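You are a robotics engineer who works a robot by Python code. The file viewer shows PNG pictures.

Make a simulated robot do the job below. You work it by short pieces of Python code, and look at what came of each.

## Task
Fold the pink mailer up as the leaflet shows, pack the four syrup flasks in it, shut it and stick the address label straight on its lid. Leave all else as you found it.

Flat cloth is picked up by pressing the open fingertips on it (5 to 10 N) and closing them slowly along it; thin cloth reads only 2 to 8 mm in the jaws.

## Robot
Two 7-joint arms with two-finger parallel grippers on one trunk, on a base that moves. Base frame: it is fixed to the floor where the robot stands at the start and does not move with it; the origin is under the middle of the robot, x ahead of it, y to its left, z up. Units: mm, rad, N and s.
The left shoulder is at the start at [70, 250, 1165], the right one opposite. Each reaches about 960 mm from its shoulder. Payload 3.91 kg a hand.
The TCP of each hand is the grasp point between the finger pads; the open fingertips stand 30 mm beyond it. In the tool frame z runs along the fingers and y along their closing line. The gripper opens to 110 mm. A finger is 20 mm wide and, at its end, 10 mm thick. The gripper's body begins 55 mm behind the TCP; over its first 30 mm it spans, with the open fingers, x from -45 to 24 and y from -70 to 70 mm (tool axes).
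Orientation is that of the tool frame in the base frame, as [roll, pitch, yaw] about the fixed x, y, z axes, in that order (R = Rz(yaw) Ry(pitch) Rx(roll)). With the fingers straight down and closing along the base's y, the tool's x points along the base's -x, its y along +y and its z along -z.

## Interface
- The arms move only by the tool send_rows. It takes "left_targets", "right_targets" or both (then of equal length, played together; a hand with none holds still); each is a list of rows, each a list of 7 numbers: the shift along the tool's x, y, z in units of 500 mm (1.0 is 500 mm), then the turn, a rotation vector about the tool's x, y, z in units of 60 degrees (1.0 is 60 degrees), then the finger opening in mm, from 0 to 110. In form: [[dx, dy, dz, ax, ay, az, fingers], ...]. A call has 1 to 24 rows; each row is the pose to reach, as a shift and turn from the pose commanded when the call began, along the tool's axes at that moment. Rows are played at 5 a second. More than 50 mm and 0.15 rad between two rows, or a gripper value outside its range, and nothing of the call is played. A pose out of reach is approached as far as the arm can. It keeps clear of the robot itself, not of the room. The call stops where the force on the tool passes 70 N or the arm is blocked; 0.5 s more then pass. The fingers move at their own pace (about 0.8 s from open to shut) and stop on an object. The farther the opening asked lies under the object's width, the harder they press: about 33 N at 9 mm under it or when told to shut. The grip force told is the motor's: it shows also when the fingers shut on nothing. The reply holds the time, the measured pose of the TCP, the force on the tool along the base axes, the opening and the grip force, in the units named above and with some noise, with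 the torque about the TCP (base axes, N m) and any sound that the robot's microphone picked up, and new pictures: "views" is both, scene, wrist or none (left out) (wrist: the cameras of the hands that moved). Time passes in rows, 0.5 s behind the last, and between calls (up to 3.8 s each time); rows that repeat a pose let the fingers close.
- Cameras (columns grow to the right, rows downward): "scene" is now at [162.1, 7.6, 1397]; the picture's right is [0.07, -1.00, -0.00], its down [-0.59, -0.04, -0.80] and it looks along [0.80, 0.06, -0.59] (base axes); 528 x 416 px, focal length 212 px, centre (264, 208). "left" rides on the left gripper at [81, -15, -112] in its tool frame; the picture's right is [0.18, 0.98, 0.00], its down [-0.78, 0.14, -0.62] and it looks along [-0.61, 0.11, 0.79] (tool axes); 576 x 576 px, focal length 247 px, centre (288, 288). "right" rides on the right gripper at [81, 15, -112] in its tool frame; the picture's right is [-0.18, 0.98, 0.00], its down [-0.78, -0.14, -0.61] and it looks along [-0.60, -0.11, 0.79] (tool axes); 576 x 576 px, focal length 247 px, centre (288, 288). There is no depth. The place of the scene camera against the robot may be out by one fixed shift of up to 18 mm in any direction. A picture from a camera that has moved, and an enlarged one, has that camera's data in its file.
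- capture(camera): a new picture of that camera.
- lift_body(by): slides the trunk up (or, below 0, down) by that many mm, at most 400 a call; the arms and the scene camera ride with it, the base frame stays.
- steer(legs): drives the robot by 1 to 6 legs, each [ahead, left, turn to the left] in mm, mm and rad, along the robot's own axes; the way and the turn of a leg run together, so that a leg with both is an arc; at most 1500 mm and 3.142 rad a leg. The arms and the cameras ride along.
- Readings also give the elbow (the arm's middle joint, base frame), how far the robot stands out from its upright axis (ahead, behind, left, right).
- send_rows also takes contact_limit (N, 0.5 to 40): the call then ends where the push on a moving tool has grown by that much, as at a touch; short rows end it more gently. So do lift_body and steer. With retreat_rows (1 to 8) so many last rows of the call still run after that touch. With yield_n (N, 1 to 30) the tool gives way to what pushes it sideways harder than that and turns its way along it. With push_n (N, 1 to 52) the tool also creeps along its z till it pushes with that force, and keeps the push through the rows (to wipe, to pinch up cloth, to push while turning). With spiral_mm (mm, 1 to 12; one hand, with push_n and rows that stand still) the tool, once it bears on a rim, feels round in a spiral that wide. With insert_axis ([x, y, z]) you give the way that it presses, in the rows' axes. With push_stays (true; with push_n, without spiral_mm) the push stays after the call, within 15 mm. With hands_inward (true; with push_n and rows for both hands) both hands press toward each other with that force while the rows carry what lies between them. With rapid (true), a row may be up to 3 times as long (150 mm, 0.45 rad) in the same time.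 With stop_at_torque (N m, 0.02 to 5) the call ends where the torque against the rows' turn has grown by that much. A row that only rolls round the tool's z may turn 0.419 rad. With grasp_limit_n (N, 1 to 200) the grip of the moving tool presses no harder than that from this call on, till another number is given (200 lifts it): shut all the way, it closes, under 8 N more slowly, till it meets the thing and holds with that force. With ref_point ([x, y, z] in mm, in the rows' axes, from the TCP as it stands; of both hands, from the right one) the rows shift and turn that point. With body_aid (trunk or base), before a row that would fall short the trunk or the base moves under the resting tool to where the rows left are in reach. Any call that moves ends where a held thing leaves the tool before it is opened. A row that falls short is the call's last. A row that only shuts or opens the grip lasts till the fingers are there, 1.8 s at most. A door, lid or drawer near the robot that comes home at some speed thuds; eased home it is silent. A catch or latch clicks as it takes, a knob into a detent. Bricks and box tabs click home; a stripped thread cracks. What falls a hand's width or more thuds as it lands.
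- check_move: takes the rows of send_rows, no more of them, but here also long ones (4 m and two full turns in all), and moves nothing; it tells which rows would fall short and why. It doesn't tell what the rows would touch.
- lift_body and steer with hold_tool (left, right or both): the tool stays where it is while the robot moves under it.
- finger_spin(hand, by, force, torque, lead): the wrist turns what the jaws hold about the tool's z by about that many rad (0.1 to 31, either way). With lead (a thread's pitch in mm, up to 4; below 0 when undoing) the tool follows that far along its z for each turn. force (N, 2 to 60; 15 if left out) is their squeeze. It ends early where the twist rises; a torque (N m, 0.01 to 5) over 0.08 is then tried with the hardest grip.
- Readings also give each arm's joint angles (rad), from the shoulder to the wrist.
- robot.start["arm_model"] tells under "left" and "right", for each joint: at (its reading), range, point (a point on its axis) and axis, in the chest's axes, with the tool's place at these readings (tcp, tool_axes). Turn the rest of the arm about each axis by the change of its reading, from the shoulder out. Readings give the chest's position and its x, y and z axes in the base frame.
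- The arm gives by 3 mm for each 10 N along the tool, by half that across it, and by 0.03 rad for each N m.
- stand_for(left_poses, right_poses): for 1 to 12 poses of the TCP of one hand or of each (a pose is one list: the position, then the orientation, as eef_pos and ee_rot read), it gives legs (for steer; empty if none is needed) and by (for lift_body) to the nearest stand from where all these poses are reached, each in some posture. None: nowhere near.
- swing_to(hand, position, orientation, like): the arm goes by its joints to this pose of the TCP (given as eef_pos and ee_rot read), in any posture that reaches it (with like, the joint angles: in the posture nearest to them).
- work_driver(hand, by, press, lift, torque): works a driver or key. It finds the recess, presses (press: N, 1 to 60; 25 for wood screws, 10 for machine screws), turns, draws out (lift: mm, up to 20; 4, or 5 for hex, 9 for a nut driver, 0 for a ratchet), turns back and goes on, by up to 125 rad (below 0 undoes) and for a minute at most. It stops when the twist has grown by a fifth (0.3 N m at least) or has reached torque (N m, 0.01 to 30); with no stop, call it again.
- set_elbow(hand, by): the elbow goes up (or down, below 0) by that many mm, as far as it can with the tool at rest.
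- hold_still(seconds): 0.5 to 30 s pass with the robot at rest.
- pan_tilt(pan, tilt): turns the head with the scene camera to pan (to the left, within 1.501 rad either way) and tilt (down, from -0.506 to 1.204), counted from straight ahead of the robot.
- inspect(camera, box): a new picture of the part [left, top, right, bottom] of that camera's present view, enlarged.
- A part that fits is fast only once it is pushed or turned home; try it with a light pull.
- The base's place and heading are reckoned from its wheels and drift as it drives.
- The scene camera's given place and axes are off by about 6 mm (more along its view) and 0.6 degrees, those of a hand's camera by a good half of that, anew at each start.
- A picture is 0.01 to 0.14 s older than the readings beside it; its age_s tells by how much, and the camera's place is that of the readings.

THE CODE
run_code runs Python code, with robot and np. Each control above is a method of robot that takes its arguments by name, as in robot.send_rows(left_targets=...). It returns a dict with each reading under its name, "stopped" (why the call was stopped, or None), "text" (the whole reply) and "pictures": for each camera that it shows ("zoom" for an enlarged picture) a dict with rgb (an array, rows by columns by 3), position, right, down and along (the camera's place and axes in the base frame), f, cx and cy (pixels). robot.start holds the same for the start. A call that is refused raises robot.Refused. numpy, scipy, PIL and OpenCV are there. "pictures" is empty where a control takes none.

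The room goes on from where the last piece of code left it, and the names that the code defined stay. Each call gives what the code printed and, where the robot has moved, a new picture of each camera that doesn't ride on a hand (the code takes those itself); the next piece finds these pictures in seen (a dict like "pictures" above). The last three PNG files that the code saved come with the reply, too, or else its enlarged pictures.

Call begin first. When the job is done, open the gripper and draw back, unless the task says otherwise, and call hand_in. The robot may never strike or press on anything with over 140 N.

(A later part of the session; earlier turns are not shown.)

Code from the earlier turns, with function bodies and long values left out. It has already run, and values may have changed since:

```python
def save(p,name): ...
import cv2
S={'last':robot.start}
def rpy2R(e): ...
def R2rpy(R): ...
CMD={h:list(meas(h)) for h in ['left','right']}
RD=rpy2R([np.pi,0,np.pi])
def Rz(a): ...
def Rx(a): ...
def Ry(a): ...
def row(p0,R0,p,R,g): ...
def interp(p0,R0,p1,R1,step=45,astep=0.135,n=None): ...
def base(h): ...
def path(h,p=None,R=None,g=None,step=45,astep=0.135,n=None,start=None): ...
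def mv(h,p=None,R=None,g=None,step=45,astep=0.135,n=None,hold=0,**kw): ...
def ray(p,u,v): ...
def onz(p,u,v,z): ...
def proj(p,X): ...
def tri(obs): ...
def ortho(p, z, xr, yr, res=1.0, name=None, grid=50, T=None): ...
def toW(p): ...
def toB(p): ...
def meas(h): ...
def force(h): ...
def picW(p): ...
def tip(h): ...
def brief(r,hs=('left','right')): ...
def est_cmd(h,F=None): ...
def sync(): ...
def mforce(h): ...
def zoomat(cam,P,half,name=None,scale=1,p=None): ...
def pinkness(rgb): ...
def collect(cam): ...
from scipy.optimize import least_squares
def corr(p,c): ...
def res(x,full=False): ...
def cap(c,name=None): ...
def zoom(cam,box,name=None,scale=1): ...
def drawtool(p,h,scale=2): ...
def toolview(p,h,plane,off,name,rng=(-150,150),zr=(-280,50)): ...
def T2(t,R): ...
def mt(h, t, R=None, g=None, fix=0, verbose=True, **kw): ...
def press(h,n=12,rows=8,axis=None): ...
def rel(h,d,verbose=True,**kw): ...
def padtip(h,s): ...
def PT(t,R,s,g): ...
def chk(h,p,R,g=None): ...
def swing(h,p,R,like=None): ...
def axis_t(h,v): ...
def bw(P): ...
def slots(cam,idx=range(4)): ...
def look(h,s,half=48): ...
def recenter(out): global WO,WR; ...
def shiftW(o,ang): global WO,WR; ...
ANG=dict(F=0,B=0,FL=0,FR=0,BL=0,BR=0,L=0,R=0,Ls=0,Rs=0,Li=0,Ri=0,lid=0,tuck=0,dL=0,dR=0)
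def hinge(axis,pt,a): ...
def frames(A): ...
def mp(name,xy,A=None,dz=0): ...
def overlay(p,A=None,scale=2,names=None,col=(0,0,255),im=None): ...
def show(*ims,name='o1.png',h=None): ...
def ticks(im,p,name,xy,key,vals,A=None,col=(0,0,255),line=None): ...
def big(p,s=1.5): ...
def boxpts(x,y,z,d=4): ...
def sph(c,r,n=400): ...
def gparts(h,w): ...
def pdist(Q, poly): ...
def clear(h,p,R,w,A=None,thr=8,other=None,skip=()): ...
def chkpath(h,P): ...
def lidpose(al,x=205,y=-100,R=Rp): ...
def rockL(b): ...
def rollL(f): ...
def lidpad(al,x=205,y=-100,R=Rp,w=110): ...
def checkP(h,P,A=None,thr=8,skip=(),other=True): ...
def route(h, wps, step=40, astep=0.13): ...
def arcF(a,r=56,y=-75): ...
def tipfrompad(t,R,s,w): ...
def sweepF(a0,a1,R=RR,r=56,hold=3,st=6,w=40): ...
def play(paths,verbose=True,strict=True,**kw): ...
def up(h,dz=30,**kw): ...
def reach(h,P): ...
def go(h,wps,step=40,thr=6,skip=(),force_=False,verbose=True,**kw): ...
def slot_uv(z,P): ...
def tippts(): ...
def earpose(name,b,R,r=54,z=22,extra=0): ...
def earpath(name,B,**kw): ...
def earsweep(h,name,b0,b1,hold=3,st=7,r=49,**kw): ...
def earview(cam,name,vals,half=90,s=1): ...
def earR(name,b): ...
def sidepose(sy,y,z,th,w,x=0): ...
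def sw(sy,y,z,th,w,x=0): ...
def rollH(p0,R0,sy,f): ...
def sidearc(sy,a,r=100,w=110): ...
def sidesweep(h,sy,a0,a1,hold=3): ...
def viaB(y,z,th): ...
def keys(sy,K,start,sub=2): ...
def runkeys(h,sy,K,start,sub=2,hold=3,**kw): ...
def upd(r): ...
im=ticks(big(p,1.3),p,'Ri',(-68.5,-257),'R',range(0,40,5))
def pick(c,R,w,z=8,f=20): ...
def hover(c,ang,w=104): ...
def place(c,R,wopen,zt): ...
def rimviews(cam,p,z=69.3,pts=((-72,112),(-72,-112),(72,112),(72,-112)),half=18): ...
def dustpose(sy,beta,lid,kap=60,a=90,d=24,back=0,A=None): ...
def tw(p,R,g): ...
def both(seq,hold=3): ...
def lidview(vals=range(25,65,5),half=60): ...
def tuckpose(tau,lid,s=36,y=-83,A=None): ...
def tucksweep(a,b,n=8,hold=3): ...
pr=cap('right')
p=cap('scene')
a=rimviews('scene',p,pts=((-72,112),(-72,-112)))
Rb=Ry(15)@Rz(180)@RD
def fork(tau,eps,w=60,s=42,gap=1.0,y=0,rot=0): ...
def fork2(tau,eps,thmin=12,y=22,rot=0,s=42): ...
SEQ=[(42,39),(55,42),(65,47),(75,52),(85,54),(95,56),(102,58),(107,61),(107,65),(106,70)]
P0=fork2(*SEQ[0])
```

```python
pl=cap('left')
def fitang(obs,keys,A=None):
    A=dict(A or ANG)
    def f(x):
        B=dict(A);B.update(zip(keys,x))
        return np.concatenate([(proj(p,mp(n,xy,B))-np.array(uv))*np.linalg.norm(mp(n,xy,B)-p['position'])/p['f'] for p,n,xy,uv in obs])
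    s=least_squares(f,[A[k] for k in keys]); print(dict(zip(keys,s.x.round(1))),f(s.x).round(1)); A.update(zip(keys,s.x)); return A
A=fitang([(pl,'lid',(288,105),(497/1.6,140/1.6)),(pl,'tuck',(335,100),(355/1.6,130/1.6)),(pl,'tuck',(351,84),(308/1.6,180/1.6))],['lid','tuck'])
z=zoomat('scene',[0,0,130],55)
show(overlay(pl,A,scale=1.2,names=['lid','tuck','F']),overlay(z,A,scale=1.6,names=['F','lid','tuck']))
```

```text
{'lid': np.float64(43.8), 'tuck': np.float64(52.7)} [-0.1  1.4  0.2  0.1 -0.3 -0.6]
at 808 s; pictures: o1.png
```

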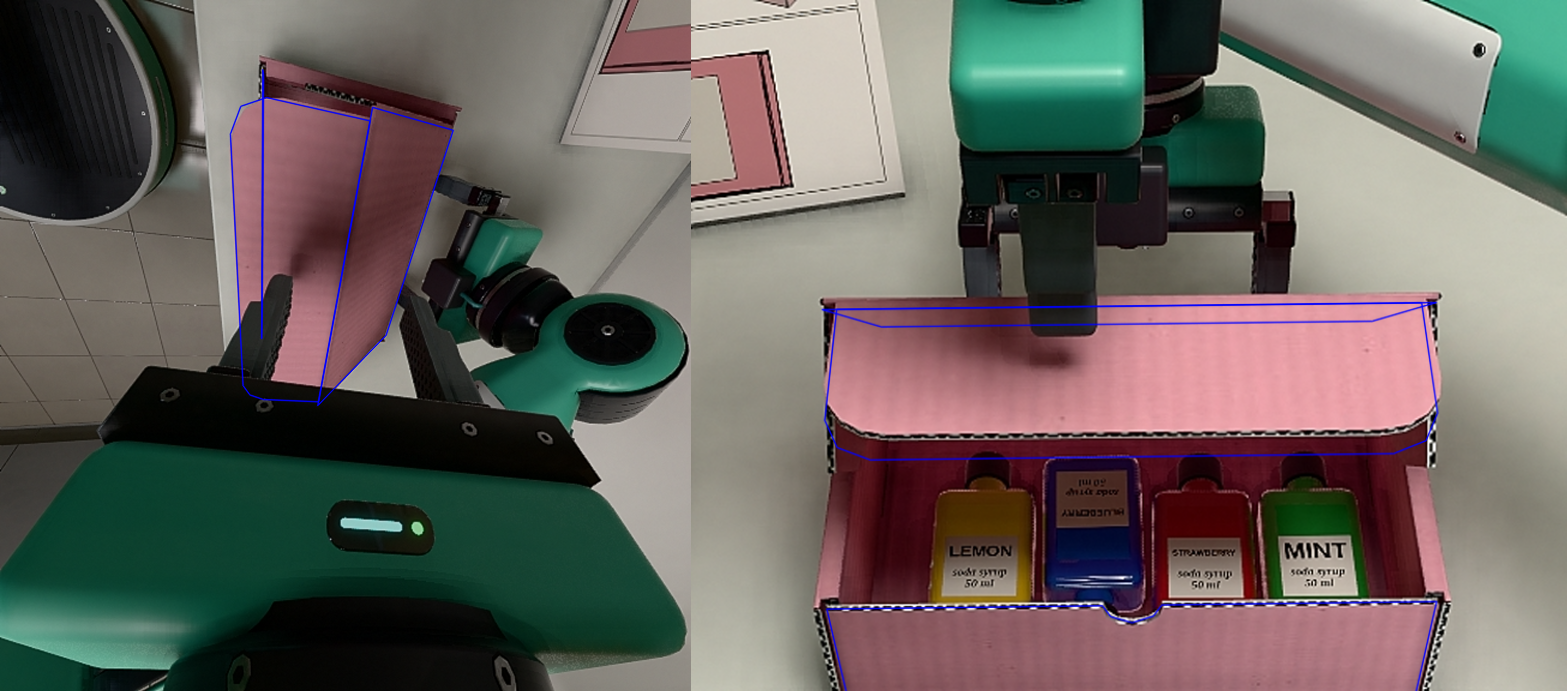

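```python
def forkrun(seq,start,sub=2,hold=3,**kw):
    if np.linalg.norm(force('left'))<2.5: CMD['left']=est_cmd('left')
    P=[];a=np.array(start,float)
    for k in seq:
        k=np.array(k,float)
        P+=[fork2(*(a+(k-a)*i/sub),**kw) for i in range(1,sub+1)];a=k
    P+=[P[-1]]*hold
    r=play({'left':P},verbose=False)
    print(seq[-1],np.round(meas('left')[0]-P[-1][0],1),np.round(mforce('left'),1),np.round(mforce('right'),1),r['stopped'])
def forkview(tau,eps):
    A=dict(ANG,tuck=tau,lid=eps)
    z=zoomat('left',[-55,100,95],110)
    z2=zoomat('scene',[-40,0,90],45)
    show(overlay(z,A,scale=1.3,names=['lid','tuck','F']),overlay(z2,A,scale=1.6,names=['F','lid','tuck']))
CMD['left']=est_cmd('left')
mv('left',*fork2(44,43)[:2],step=8,verbose=False)
forkrun([(58,45),(68,49),(77,52),(86,54)],(44,43))
CMD['left']=est_cmd('left')
forkrun([(95,56),(102,58),(107,60)],(86,54))
forkview(107,60)
```

```text
(86, 54) [-1.3 -0.3 -1.1] [-3.7 -0.8  2.6] [ 1.2 -0.5 -0. ] None
(107, 60) [-0.7 -1.2  0.9] [-3.9  0.4  2.7] [1.7 0.2 0.1] None
at 813 s; pictures: scene, o1.png
```

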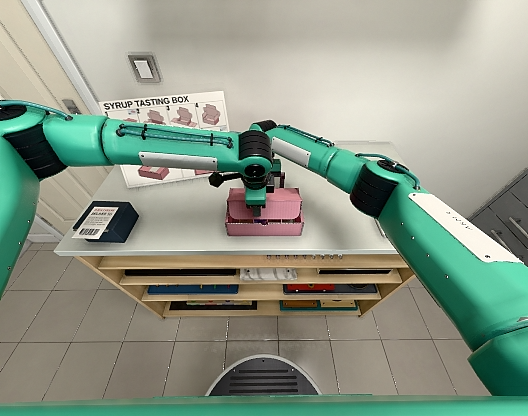

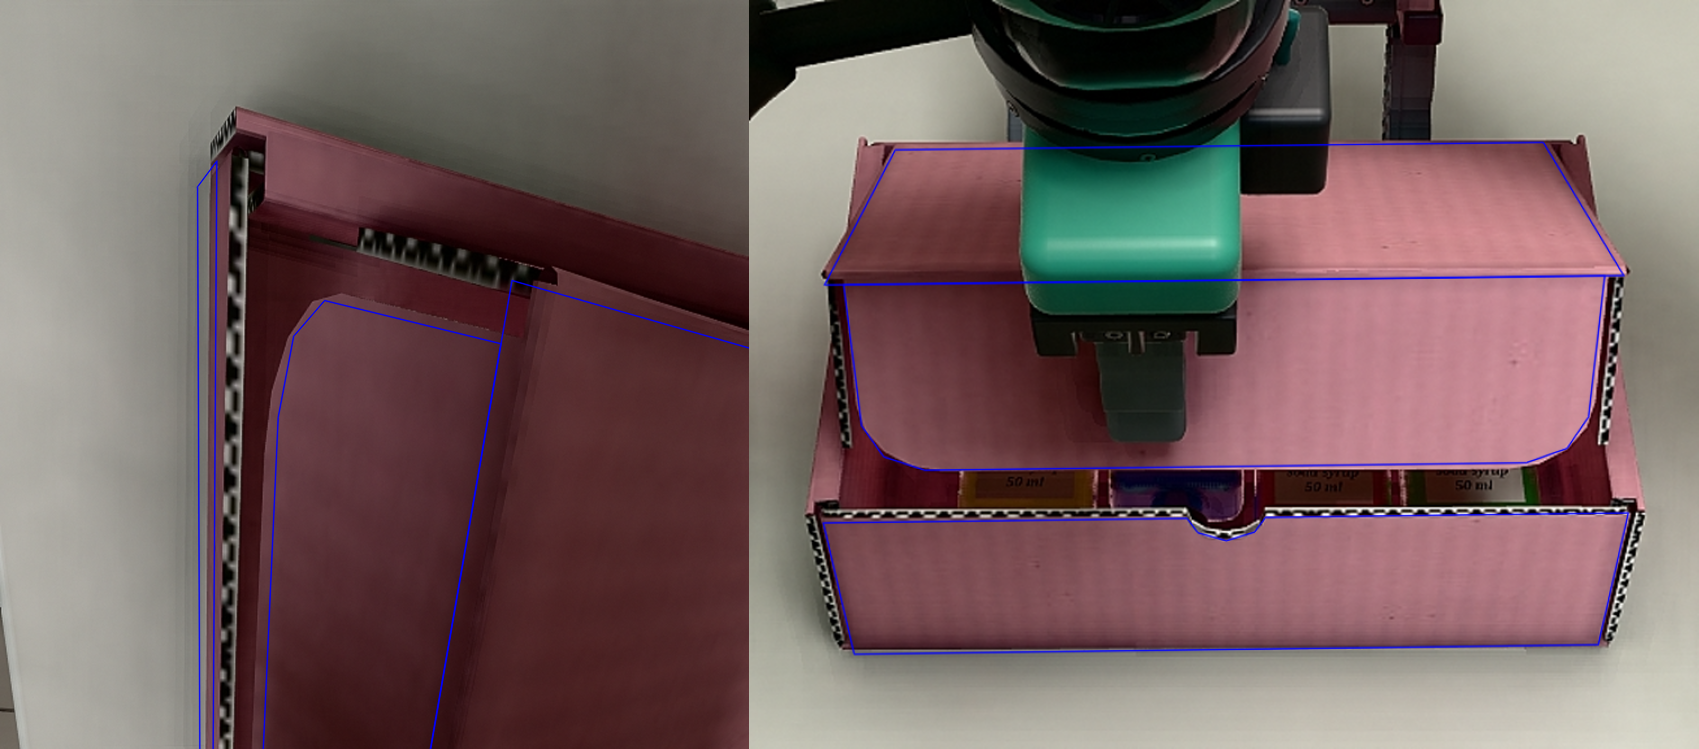

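```python
shiftW([2.3,0,0],0)
CMD['left']=est_cmd('left',mforce('left'))
forkrun([(107,60.5),(107,63),(107,66)],(107,60),sub=2)
forkview(105,65)
```

```text
W origin [ 658.5 -216.8  880.5] heading -4.45
(107, 66) [ 1.  -1.   1.6] [-3.2 -0.4  1.8] [ 1.6  0.1 -0.1] None
at 815 s; pictures: scene, o1.png
```

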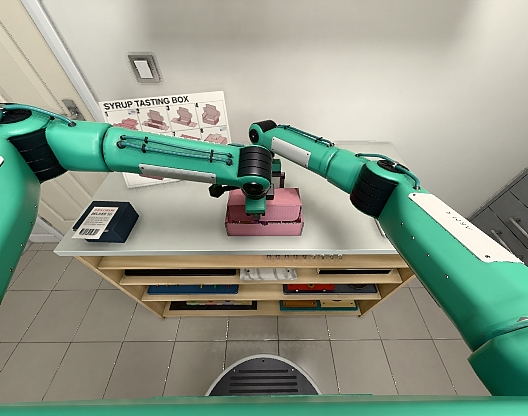

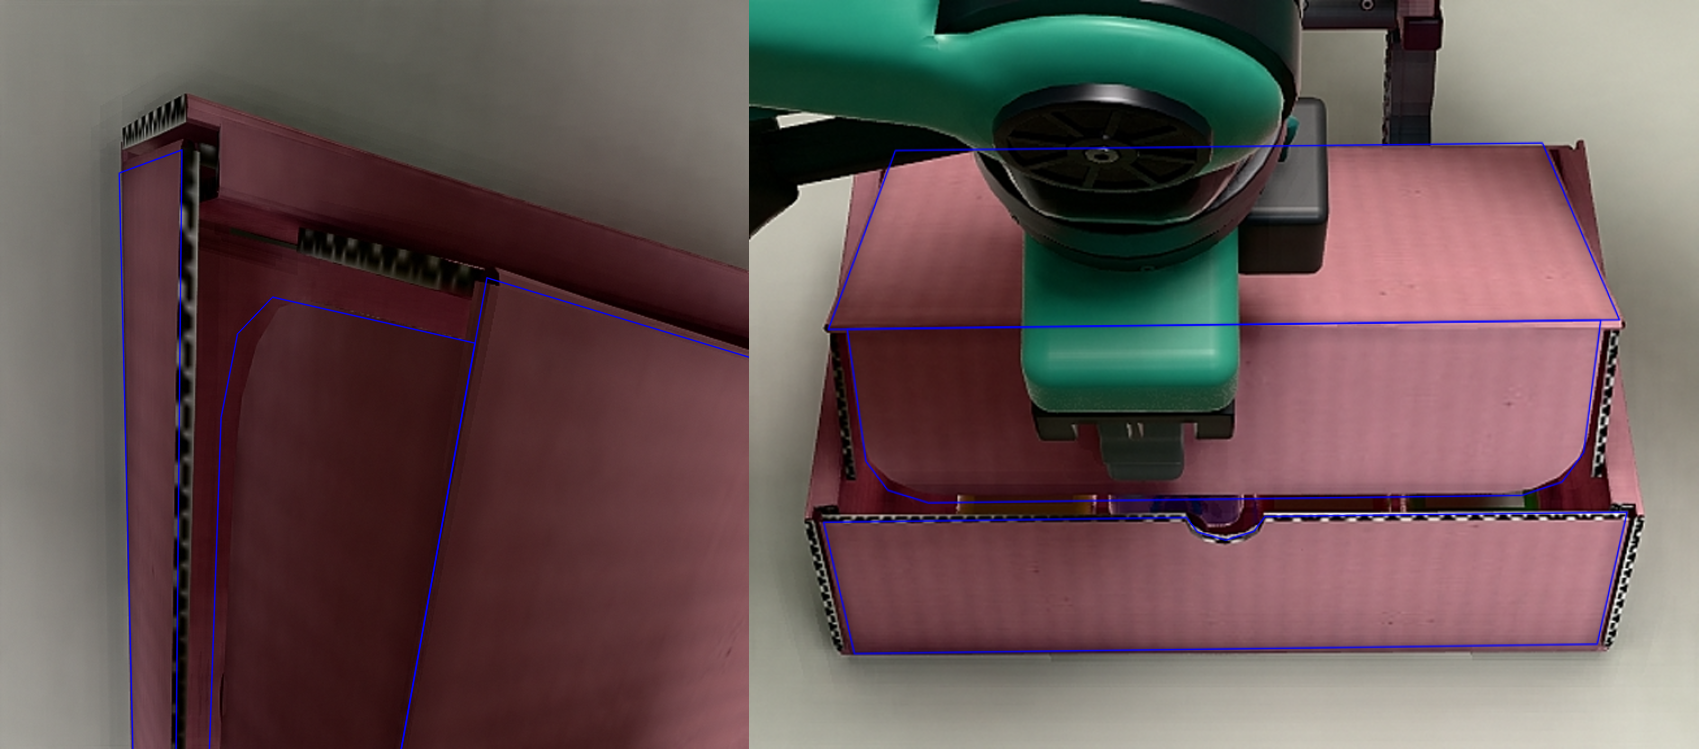

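```python
forkrun([(106,68.5),(105,71)],(107,66),sub=2)
z2=zoomat('scene',[-40,0,80],45)
im1=overlay(z2,dict(ANG,tuck=104,lid=70),scale=1.4,names=['F','lid','tuck'])
th0=fork(105,71)[1]; ar=fork(105,71)[4]; print(th0,ar,padtip('left',-1),padtip('left',1))
def lidpush(eps,th,a=None,y=22,w=60,gap=0):
    a=ar if a is None else a
    e=np.radians(eps); H=np.array([74.3,69.4]);av=np.array([-np.sin(e),np.cos(e)]);dv=np.array([-np.cos(e),-np.sin(e)])
    Rr=H+a*av-(1.2+gap)*dv; R=Ry(-th)@Rz(-90)@RD
    return (PT([Rr[0],y,Rr[1]],R,1,w),R,w)
P=[lidpush(e,t) for e,t in [(71,th0-3),(71.5,th0-7),(72,th0-11),(73,th0-15),(74,th0-19),(75,th0-23),(76,0),(76,0),(76,0),(76,0)]]
r=play({'left':P}); print(mforce('left'))
z2=zoomat('scene',[-40,0,80],45)
im2=overlay(z2,dict(ANG,tuck=98,lid=76),scale=1.4,names=['F','lid','tuck'])
show(im1,im2)
```

```text
(105, 71) [0.1 0.7 2.2] [-1.9 -0.6  2.2] [1.9 0.  0.5] None
26.88887217296243 94.02557573964975 [-67.12104942  22.81794631  77.19096509] [-13.84855863  22.70498758 104.35838981]
t=818.8 stop=None
  l tcp=[-46.0, 22.8, 125.7] tip=[-45.8, 22.8, 95.7] z=[0.01, 0.0, -1.0] y=[1.0, 0.01, 0.01] F=[0.1, 2.3, 3.1] w=59.8 gf=0.0
[-0.56696901  0.19658622  3.49      ]
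at 819 s; pictures: scene, o1.png
```

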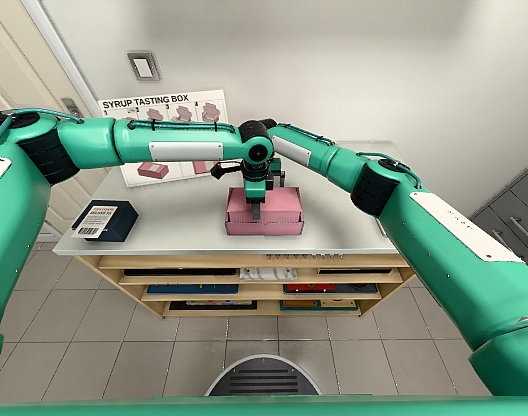

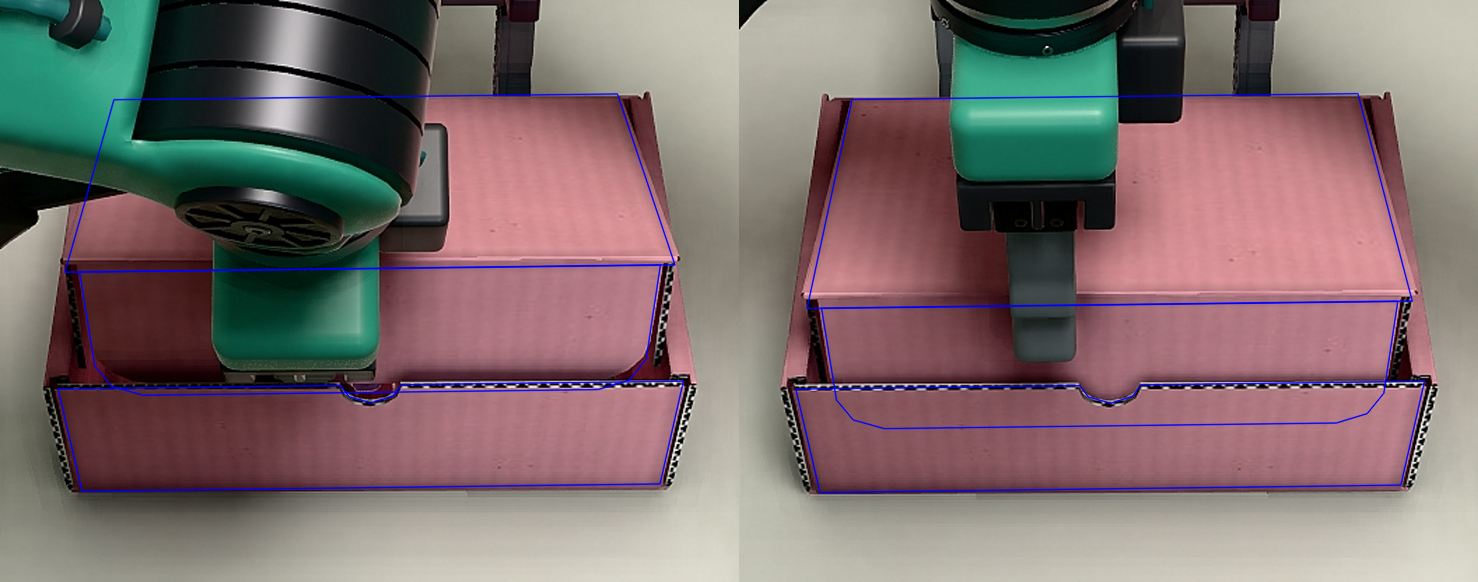

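```python
CMD['left']=est_cmd('left',mforce('left'))
for seq in ([(78,-2),(80,-4),(82,-6),(84,-6)],[(86,-6),(88,-6),(89,-6),(90,-6)]):
    P=[lidpush(e,t) for e,t in seq]; r=play({'left':P+[P[-1]]*3},verbose=False); print(padtip('left',1).round(1),mforce('left').round(1))
for k in range(3):
    if mforce('left')[2]>11 or padtip('left',1)[2]<69.3: break
    r=mv('left',CMD['left'][0]+[0,0,-1.5],hold=3,verbose=False); print(padtip('left',1).round(1),mforce('left').round(1))
z2=zoomat('scene',[-40,0,70],45)
im1=overlay(z2,dict(ANG,tuck=89,lid=90),scale=1.4,names=['lid'])
up('left',30)
upd(robot.hold_still(seconds=2))
z2=zoomat('scene',[-40,0,70],45)
im2=overlay(z2,dict(ANG,tuck=89,lid=90),scale=1.4,names=['lid'])
show(im1,im2)
```

```text
[-18.2  21.8  81. ] [0.4 1.5 3. ]
[-18.9  22.4  73.1] [-1.7  1.8  3.7]
[-19.2  23.1  70.1] [-1.3  0.5  3.9]
[-18.2  22.4  68.2] [-1.8  1.8  2.9]
at 826 s; pictures: scene, o1.png
```

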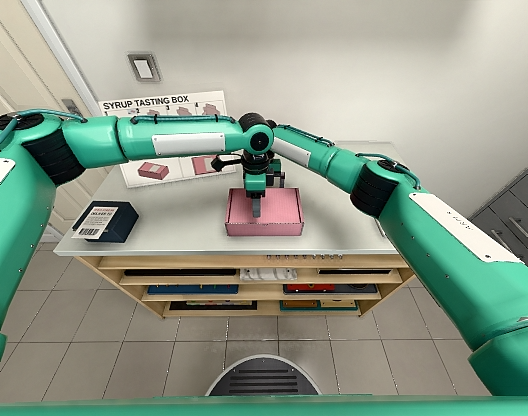

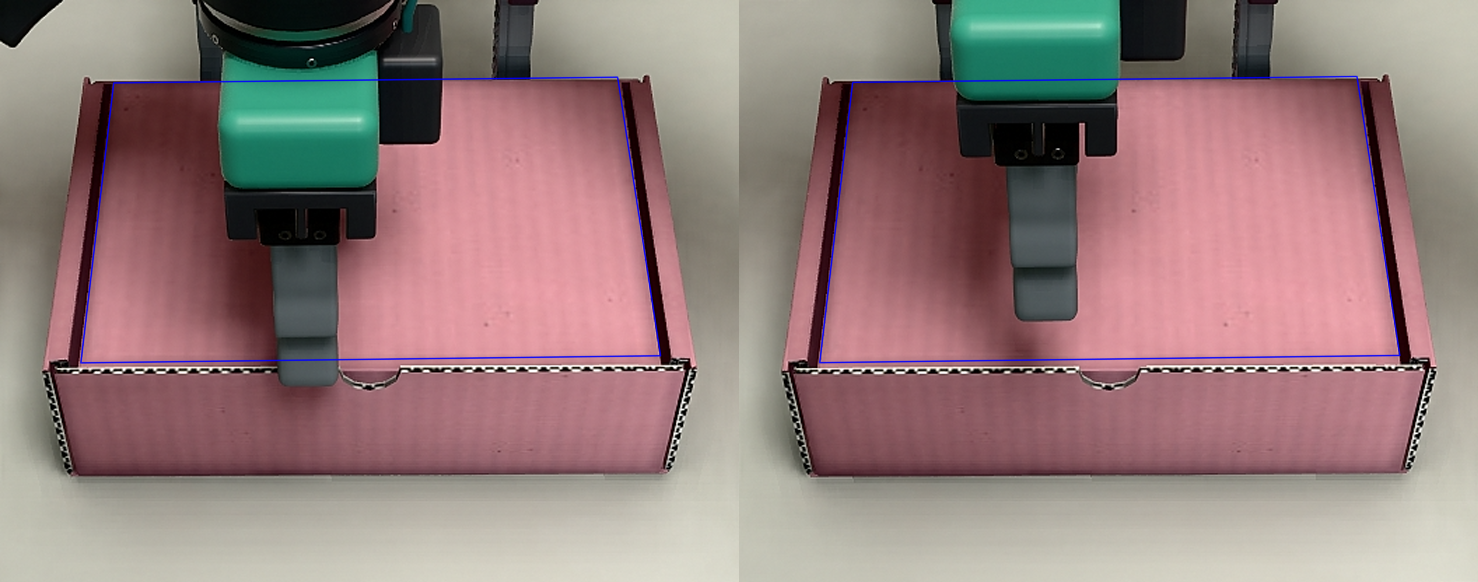

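```python
ANG.update(lid=91,tuck=89,dL=86,dR=86)
go('left',[([-50,22,150],CMD['left'][1],60),([-60,250,200],Rz(-45)@RD,60)],verbose=False,thr=3)
go('right',[([100,0,25],Rb,110),([125,0,140],Rb,110),([120,-180,200],Rb,110),([20,-260,200],Rz(90)@RD,110)],verbose=False,thr=0.5,force_=True)
z1=zoomat('scene',[-72,-105,66],12)
upd(robot.hold_still(seconds=20))
z2=zoomat('scene',[-72,-105,66],12)
sc=cap('scene','s.png')
z3=zoom('scene',[183,143,233,183])
show(z1['rgb'],z2['rgb'],big(z3,1.5),h=520)
```

```text
at 854 s; pictures: scene, s.png, o1.png
```

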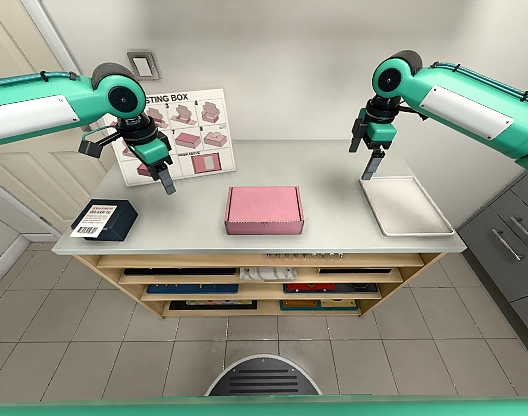

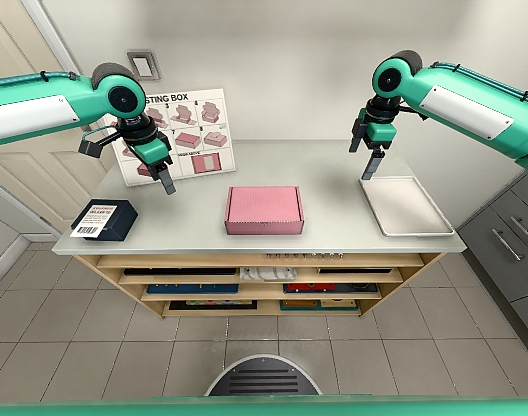

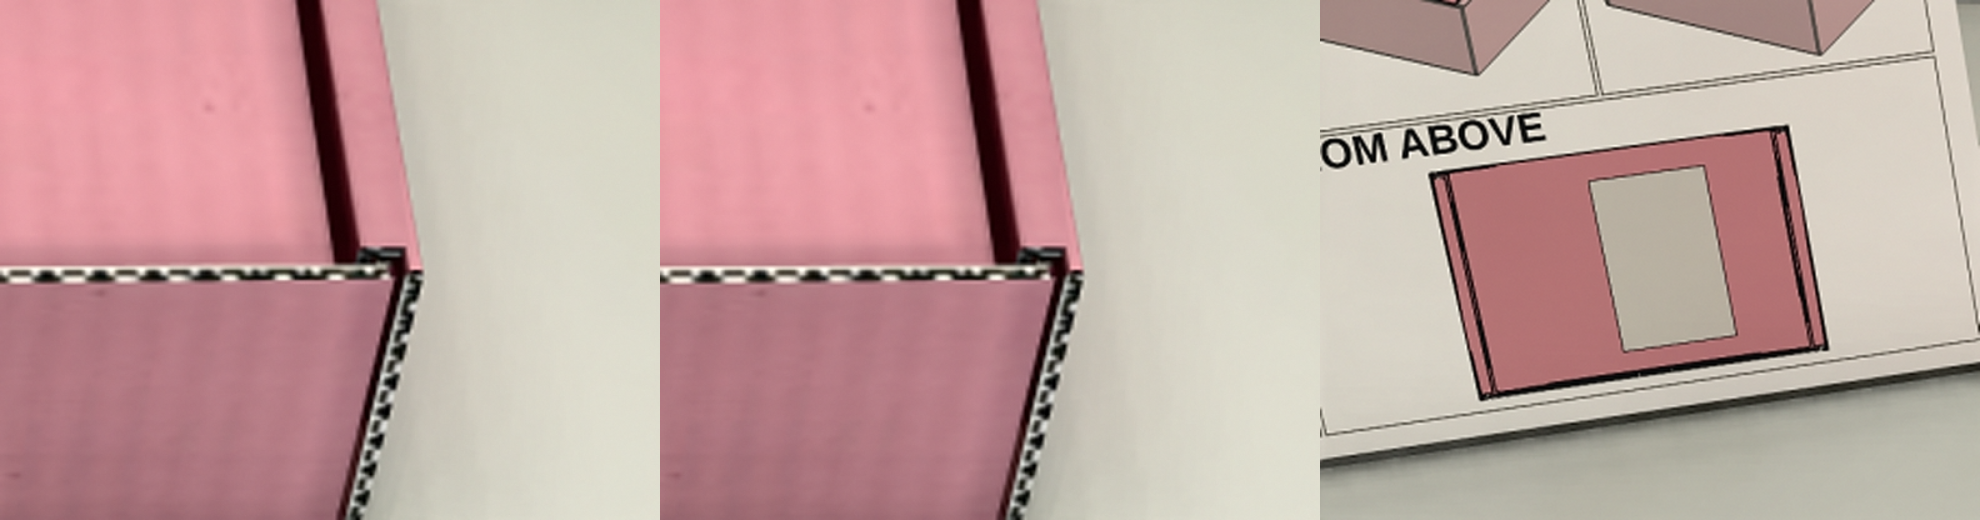

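```python
Hm=cv2.getPerspectiveTransform(np.float32([(1430,173),(1788,126),(1828,350),(1480,401)]),np.float32([(76,117.5),(76,-117.5),(-76,-117.5),(-76,117.5)]))
Lc=cv2.perspectiveTransform(np.float32([[(1588,181),(1704,165),(1737,335),(1623,353)]]),Hm)[0];print(Lc,Lc.mean(0))
print(onz(sc,85,222,70))
views=[]
for t in ([0,420,170],[10,530,170]):
    go('left',[(t,RD,60)],verbose=False)
    upd(robot.hold_still(seconds=0.6))
    p=cap('left'); views.append(zoomat('left',[-10,480,70],130,p=p))
show(*[ortho(v,70,(-100,90),(400,560),0.25,grid=20) for v in views]);print([v['position'] for v in views])
```

```text
[[ 57.60795   18.843737]
 [ 57.965088 -57.94093 ]
 [-56.9551   -58.55416 ]
 [-57.957684  18.66741 ]] [  0.1650629 -19.745985 ]
[-68.83694658 528.44855511  70.        ]
[array([-75.34052104, 402.9203223 , 312.35129637]), array([-68.61617947, 517.26625586, 310.45315692])]
at 859 s; pictures: scene, o1.png
```

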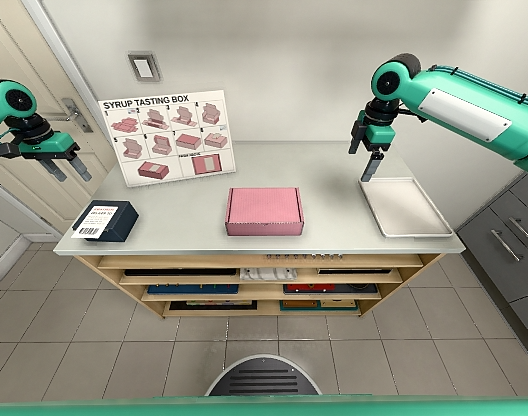

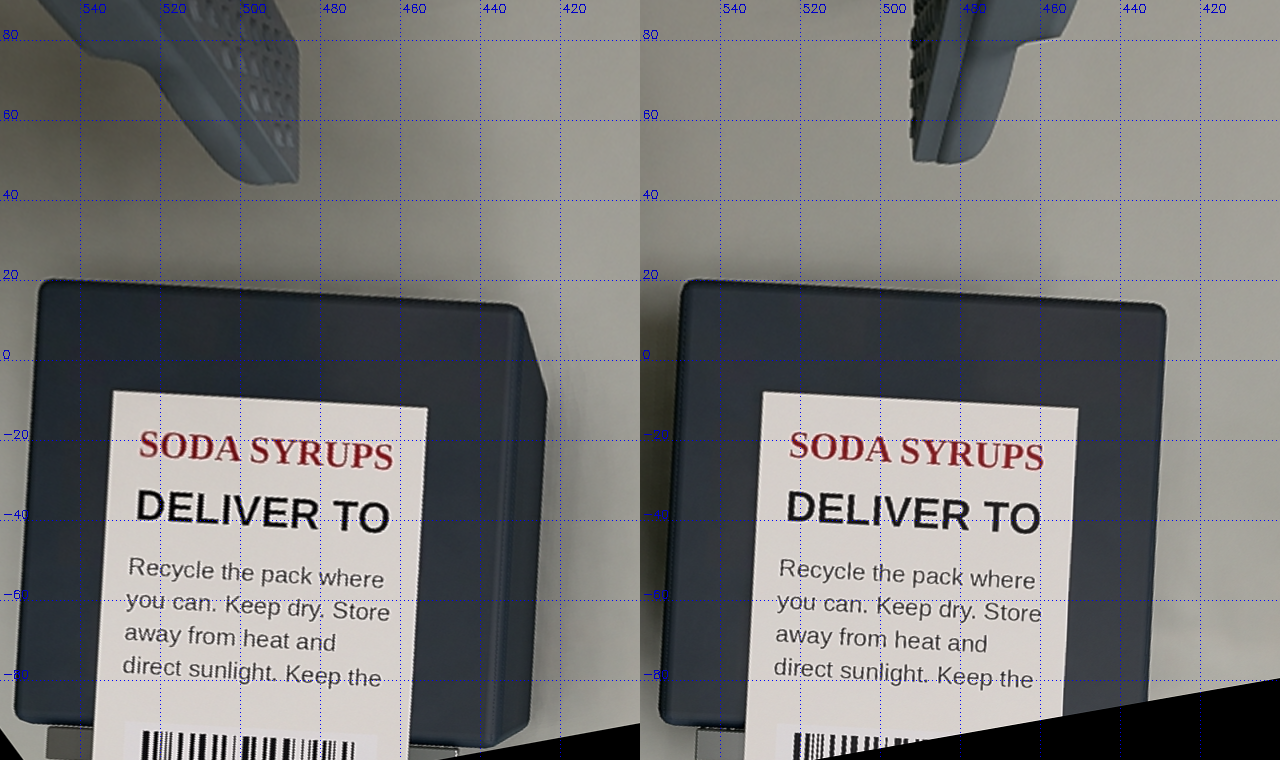

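```python
def labelquad(p):
    a=p['rgb'].astype(float); g=a.mean(-1)
    return g
views=[]
for t in ([-70,430,150],[-90,545,150]):
    go('left',[(t,RD,60)],verbose=False)
    upd(robot.hold_still(seconds=0.6))
    p=cap('left'); views.append(zoomat('left',[-75,490,75],110,p=p))
show(*[ortho(v,75,(-140,10),(425,560),0.2,grid=10) for v in views]);print([v['position'] for v in views])
```

```text
[array([-148.73345361,  411.12286574,  292.94228191]), array([-171.28982614,  528.54663776,  290.9470365 ])]
at 862 s; pictures: scene, o1.png
```

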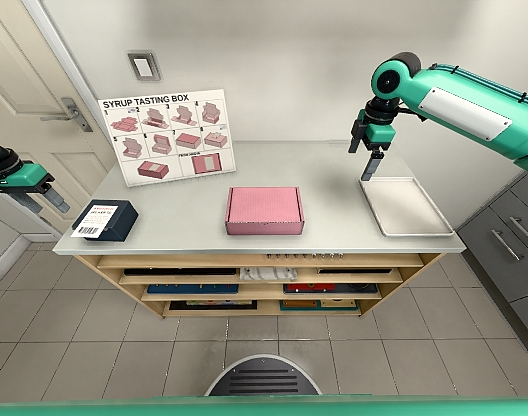

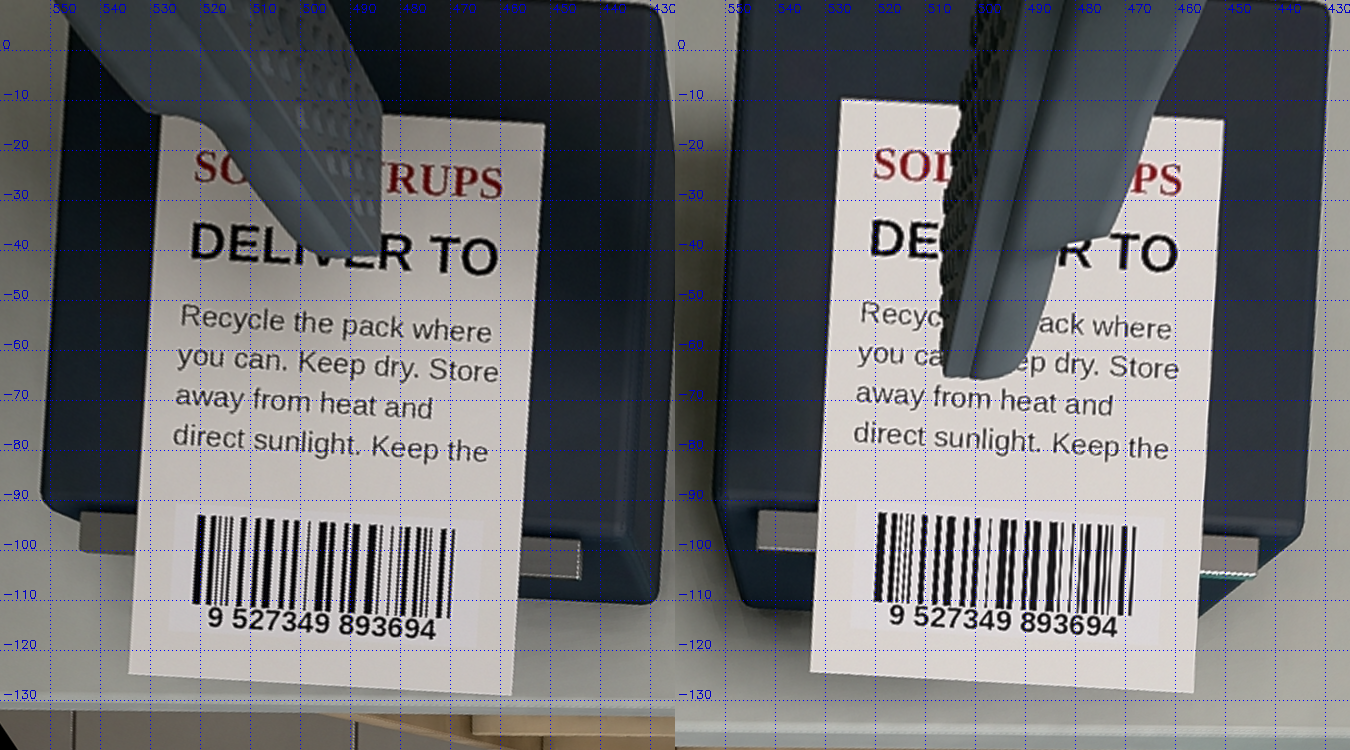

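```python
RH=Ry(-90)@Rz(-90)@RD
RLab=Rz(-3.2)@RH
ne=np.array([-127,495,77.]); ul=Rz(-3.2)@np.array([1.,0,0])
CMD['left']=est_cmd('left')
chkpath('left',[(T2([-130,500,190],Ry(-45)@Rz(-50)@RD),Ry(-45)@Rz(-50)@RD,30),(T2(ne-ul*30+[0,0,50],RLab),RLab,30),(T2(ne-ul*25,RLab),RLab,30),(T2(ne+ul*17,RLab),RLab,30),(T2(ne+ul*17+[0,0,60],RLab),RLab,30),(T2([-60,250,130],RH),RH,30),(T2([-40,-20,130],RH),RH,30),(T2([-40,-20,82],Ry(8)@RH),Ry(8)@RH,30),(T2([-100,-20,82],Ry(8)@RH),Ry(8)@RH,30)])
```

```text
every row is in reach
at 862 s; pictures: scene
```

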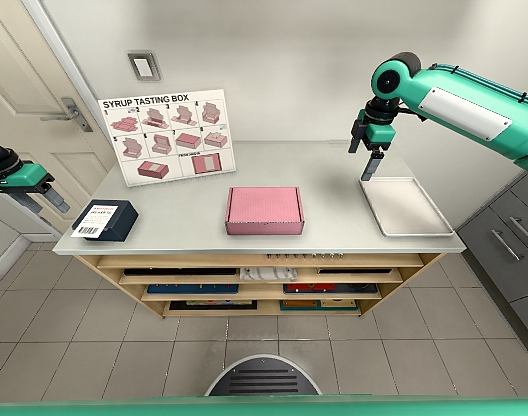

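```python
go('left',[([-130,500,190],Ry(-45)@Rz(-50)@RD,30),(ne-ul*30+[0,0,50],RLab,30),(ne-ul*22,RLab,30)],verbose=False)
mt('left',ne-ul*12,RLab,fix=1,hold=2)
p=cap('left')
z=zoomat('left',ne+ul*20,110,p=p)
im=big(z,1.4)
vl=Rz(-3.2)@np.array([0,1.,0])
for dz,col in ((0,(0,0,255)),):
    Q=np.array([ne+vl*38.4,ne-vl*38.4,ne-vl*38.4+ul*114.8,ne+vl*38.4+ul*114.8])+[0,0,dz]
    cv2.polylines(im,[(proj(z,Q)*1.4*16).astype(np.int32)],True,col,1,cv2.LINE_AA,4)
print(p['position'])
show(big(p,1.4),im)
```

```text
** left SHORT by 11.6 mm 0.015 rad; joints [2.328, 2.452, -2.555, 2.255, 0.7, -0.066, -1.395]
Traceback (most recent call last):
  File "code125", line 2, in <module>
    mt('left',ne-ul*12,RLab,fix=1,hold=2)
    ~~^^^^^^^^^^^^^^^^^^^^^^^^^^^^^^^^^^^
  File "code19", line 7, in mt
    r=mv(h,T2(t,R),R,g,verbose=False,**kw)
  File "code2", line 63, in mv
    return play({h:P+[P[-1]]*hold},**kw)
  File "code58", line 4, in play
    if r.get('short') and strict: raise RuntimeError('fell short')
                                  ^^^^^^^^^^^^^^^^^^^^^^^^^^^^^^^^
RuntimeError: fell short
at 870 s; pictures: scene
```

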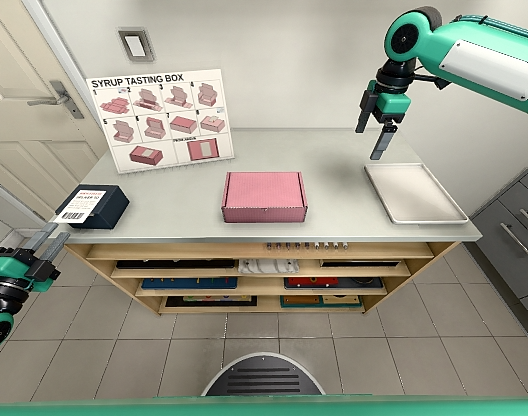

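```python
r=upd(robot.hold_still(seconds=0.6)); brief(r); print(r['text'])
show(cap('left')['rgb'])
```

```text
t=870.7 stop=None
  l tcp=[-179.6, 497.7, 82.0] tip=[-149.6, 495.9, 81.6] z=[1.0, -0.06, -0.01] y=[0.01, 0.0, 1.0] F=[0.3, -0.1, -0.3] w=29.5 gf=0.1
  r tcp=[20.0, -258.2, 229.0] tip=[20.2, -258.0, 199.0] z=[0.01, 0.01, -1.0] y=[-1.0, 0.0, -0.01] F=[0.5, -0.7, 0.2] w=110.0 gf=0.1
time_s: 870.7
left_eef_pos: [518.1, 293.4, 962.5]
left_ee_rot: [1.584, 0.002, 1.433]
left_ft_force: [0.3, -0.1, -0.3]
left_mean force: [0.19, -0.13, -0.02]
left_moment: [0.02, 0.0, 0.02]
left_grip_width: 29.5
left_finger_force: 0.1
left_joint angles: [2.328, 2.452, -2.555, 2.255, 0.698, -0.066, -1.393]
left_elbow: [-41.9, 357.7, 960.4]
right_eef_pos: [658.4, -475.7, 1109.5]
right_ee_rot: [-3.136, 0.006, -1.651]
right_ft_force: [0.4, -0.7, 0.2]
right_mean force: [-0.07, -0.21, -0.1]
right_moment: [-0.02, 0.01, -0.01]
right_grip_width: 110.0
right_finger_force: 0.1
right_joint angles: [1.782, 0.792, -1.559, 1.602, 1.724, -1.719, -0.747]
right_elbow: [371.9, -711.8, 1238.3]
trunk travel left (down, up): [-614.0, 326.0]
robot x, y, heading: [56.2, -163.6, -0.073]
stands out: [695.0, 290.0, 606.0, 594.0]
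chest position: [58.2, -162.2, 1177.3]
chest axes: [[0.9969, -0.0791, -0.0023], [0.0791, 0.9969, -0.0004], [0.0024, 0.0002, 1.0]]
head pan, tilt: [0.0, 0.852]
at 871 s; pictures: scene, o1.png
```

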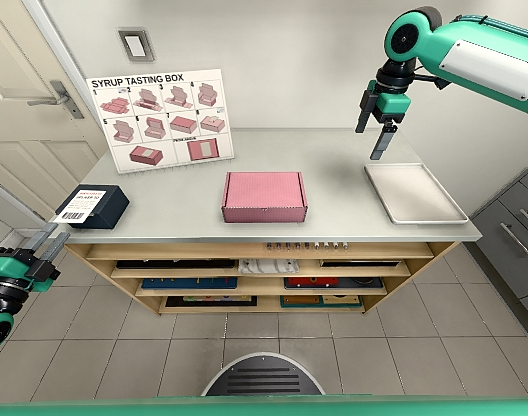

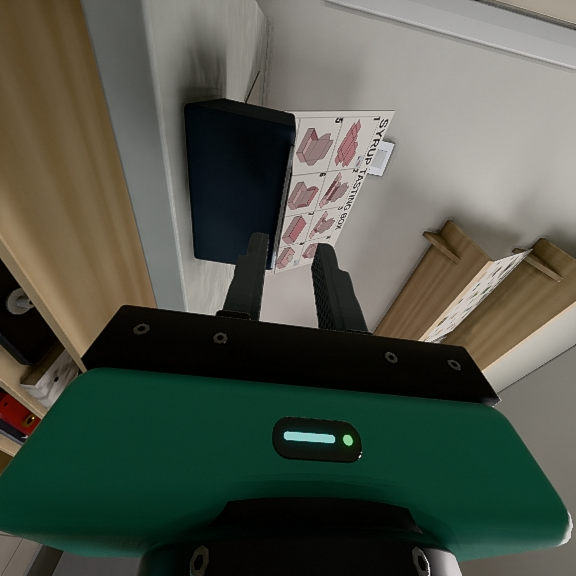

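```python
r=upd(robot.steer(legs=[[-90,0,0]])); sync()
r=upd(robot.steer(legs=[[0,260,0]],hold_tool='left')); sync(); brief(r); print(r['left_joint angles'],r['left_elbow'],r['robot x, y, heading'])
p=cap('scene')
z=zoomat('scene',[-70,490,75],35)
show(ortho(z,77,(-140,10),(425,560),0.25,grid=10))
```

```text
t=873.3 stop=None
  l tcp=[-269.1, 499.0, 82.4] tip=[-239.2, 497.1, 82.0] z=[1.0, -0.06, -0.01] y=[0.01, 0.0, 1.0] F=[0.9, 0.4, -0.8] w=29.5 gf=0.1
  r tcp=[-69.5, -255.8, 229.3] tip=[-69.4, -255.7, 199.3] z=[0.01, 0.0, -1.0] y=[-1.0, 0.0, -0.01] F=[0.1, 0.3, 0.5] w=110.0 gf=0.1
  !! cut short: leg 1
[2.342, 2.468, -2.557, 2.26, 0.815, -0.084, -1.52] [-129.8, 363.4, 952.9] [-32.3, -152.0, -0.081]
at 873 s; pictures: scene, o1.png
```

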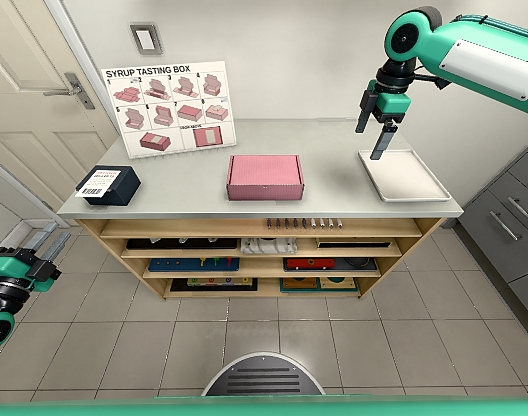

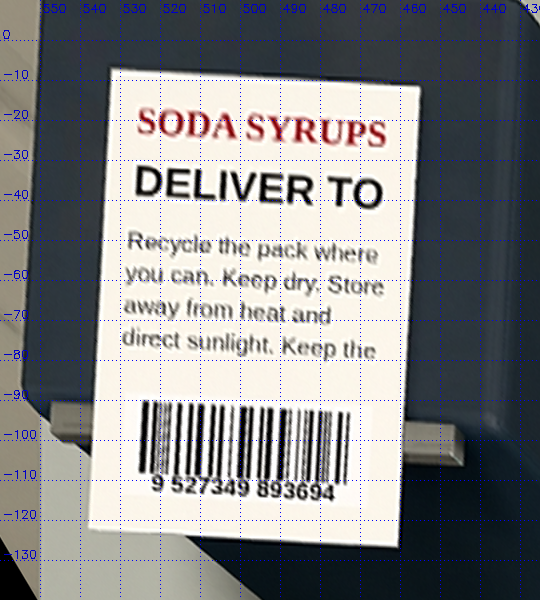

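```python
r=upd(robot.lift_body(by=130)); sync()
swing('left',[-190,270,260],Ry(-60)@Rz(-90)@RD,like=[1.4,1.0,-1.5,2.1,1.2,-1.2,-0.5])
print(S['last']['left_elbow'])
r=upd(robot.steer(legs=[[0,300,0]])); sync(); brief(r); print(r['robot x, y, heading'])
r=upd(robot.lift_body(by=-70)); sync()
chkpath('left',[(T2(ne-ul*30+[0,0,50],RLab),RLab,30),(T2(ne-ul*25,RLab),RLab,30),(T2(ne+ul*17,RLab),RLab,30),(T2(ne+ul*17+[0,0,60],RLab),RLab,30)])
```

```text
t=879.4 stop=None
  l tcp=[-189.0, 270.5, 258.9] tip=[-163.0, 270.6, 243.9] z=[0.87, 0.0, -0.5] y=[0.5, 0.0, 0.87] F=[0.5, 0.5, -0.6] w=29.5 gf=0.0
[0.824, 1.138, -1.04, 2.517, 0.26, -1.391, -0.267]
[225.0, 433.5, 1191.8]
t=882.1 stop=None
  l tcp=[-187.2, 573.2, 259.4] tip=[-161.3, 573.1, 244.4] z=[0.87, -0.0, -0.5] y=[0.5, -0.0, 0.87] F=[0.6, -0.1, -0.7] w=29.5 gf=0.2
  r tcp=[-69.1, 45.8, 359.5] tip=[-68.9, 46.0, 329.5] z=[0.01, 0.01, -1.0] y=[-1.0, 0.0, -0.01] F=[-0.1, 0.6, -0.3] w=110.0 gf=0.1
[-10.7, 146.6, -0.085]
every row is in reach
at 883 s; pictures: scene
```

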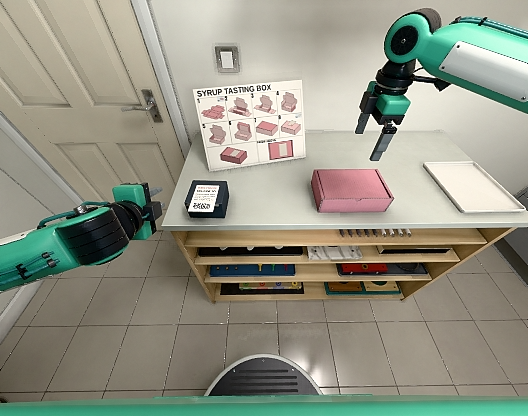

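```python
go('left',[([-165,520,160],Ry(-75)@Rz(-90)@RD,30),(ne-ul*35+[0,0,20],RLab,30)],verbose=False)
mt('left',ne-ul*25,RLab,fix=1,hold=2); print(S['last']['left_joint angles'])
p=cap('left')
z=zoomat('left',ne+ul*20,100,p=p)
def drawlabel(z,s,ne,ang,col=(0,0,255),im=None):
    if im is None: im=big(z,s)
    u=Rz(ang)@np.array([1.,0,0]);v=Rz(ang)@np.array([0,1.,0])
    Q=np.array([ne+v*38.4,ne-v*38.4,ne-v*38.4+u*114.8,ne+v*38.4+u*114.8])
    cv2.polylines(im,[((proj(z,Q)*s-.5)*16).astype(np.int32)],True,col,1,cv2.LINE_AA,4); return im
zs_=zoomat('scene',[-70,490,75],30)
print(p['position'])
show(drawlabel(z,1.3,ne,-3.2),ortho(zs_,77,(-150,10),(425,560),0.22,grid=10))
```

```text
t=886.5 stop=None
  l tcp=[-182.3, 498.2, 76.9] tip=[-152.4, 496.4, 77.1] z=[1.0, -0.06, 0.01] y=[-0.01, 0.0, 1.0] F=[-0.9, -0.6, -0.2] w=29.5 gf=0.0
[0.492, 0.881, -1.309, 2.222, -0.922, -1.232, 0.094]
[-285.6573462   583.5443998    61.29277692]
at 887 s; pictures: scene, o1.png
```

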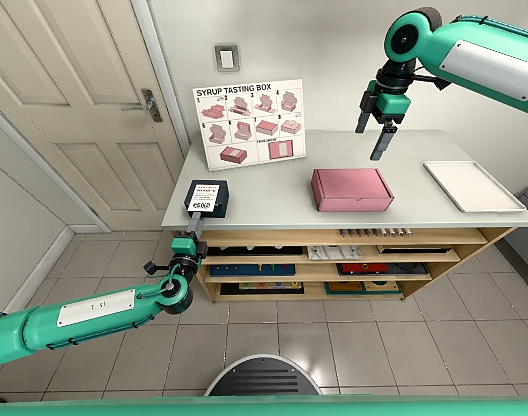

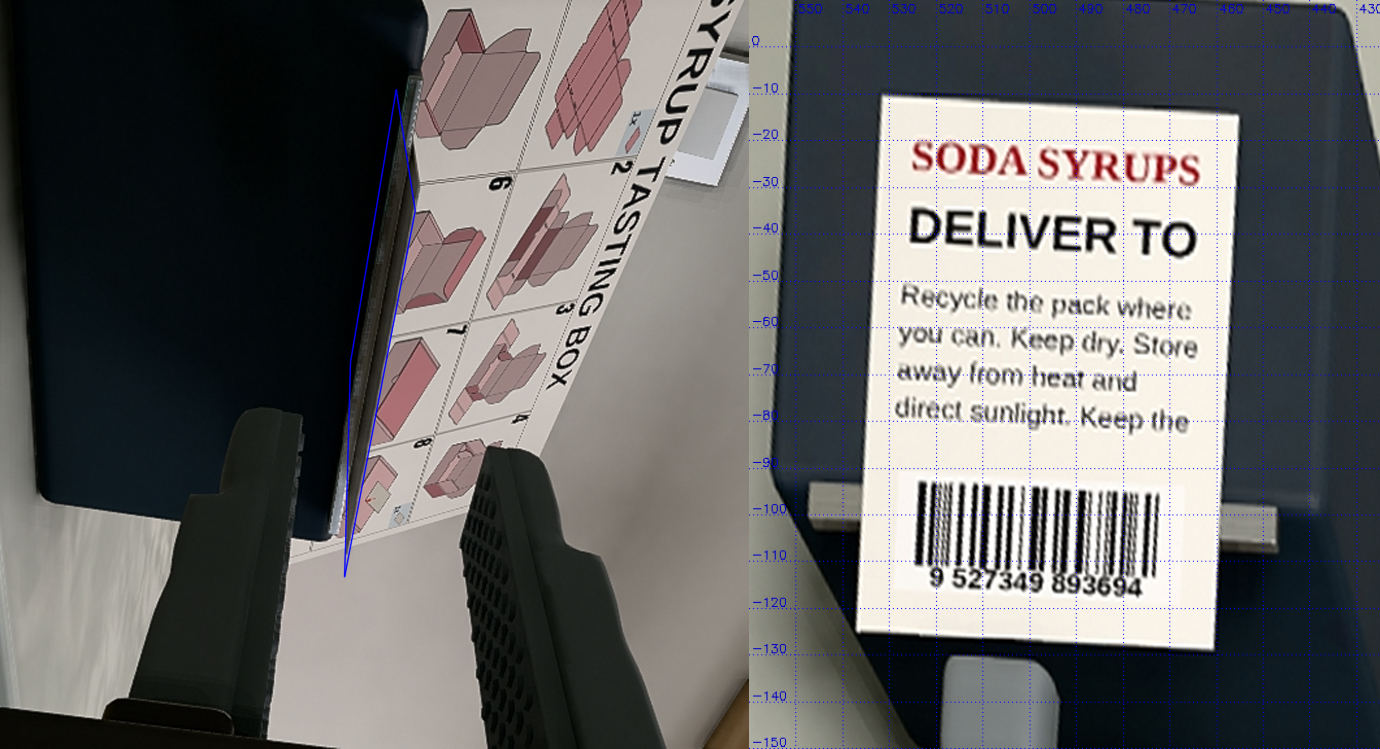

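```python
ne=np.array([-127,496.5,77.])
r=mt('left',ne+ul*2,RLab,step=5,contact_limit=3)
r=mt('left',ne+ul*17,RLab,step=3,contact_limit=3)
if abs(tip('left')[2]-77)>1: mt('left',ne+ul*17,RLab)
CMD['left']=est_cmd('left')
r=mv('left',g=0,hold=5,grasp_limit_n=18)
zs_=zoomat('scene',[-70,490,75],30)
p=cap('left'); z=zoomat('left',ne+ul*20,130,p=p)
show(drawlabel(z,1.2,ne,-3.2),ortho(zs_,77,(-150,10),(425,560),0.22,grid=10))
```

```text
t=888.3 stop=None
  l tcp=[-155.2, 500.7, 77.6] tip=[-125.3, 498.9, 77.5] z=[1.0, -0.06, -0.0] y=[0.0, -0.0, 1.0] F=[-0.6, -0.0, -0.3] w=29.5 gf=0.1
t=889.9 stop=None
  l tcp=[-140.1, 494.7, 76.5] tip=[-110.1, 493.1, 76.3] z=[1.0, -0.05, -0.01] y=[0.01, -0.0, 1.0] F=[-0.2, 0.5, 0.4] w=29.5 gf=0.0
t=892.3 stop=None
  l tcp=[-140.1, 495.8, 75.9] tip=[-110.1, 494.2, 75.8] z=[1.0, -0.05, -0.0] y=[0.0, -0.0, 1.0] F=[-0.3, -0.3, -0.1] w=0.0 gf=31.0
at 892 s; pictures: scene, o1.png
```

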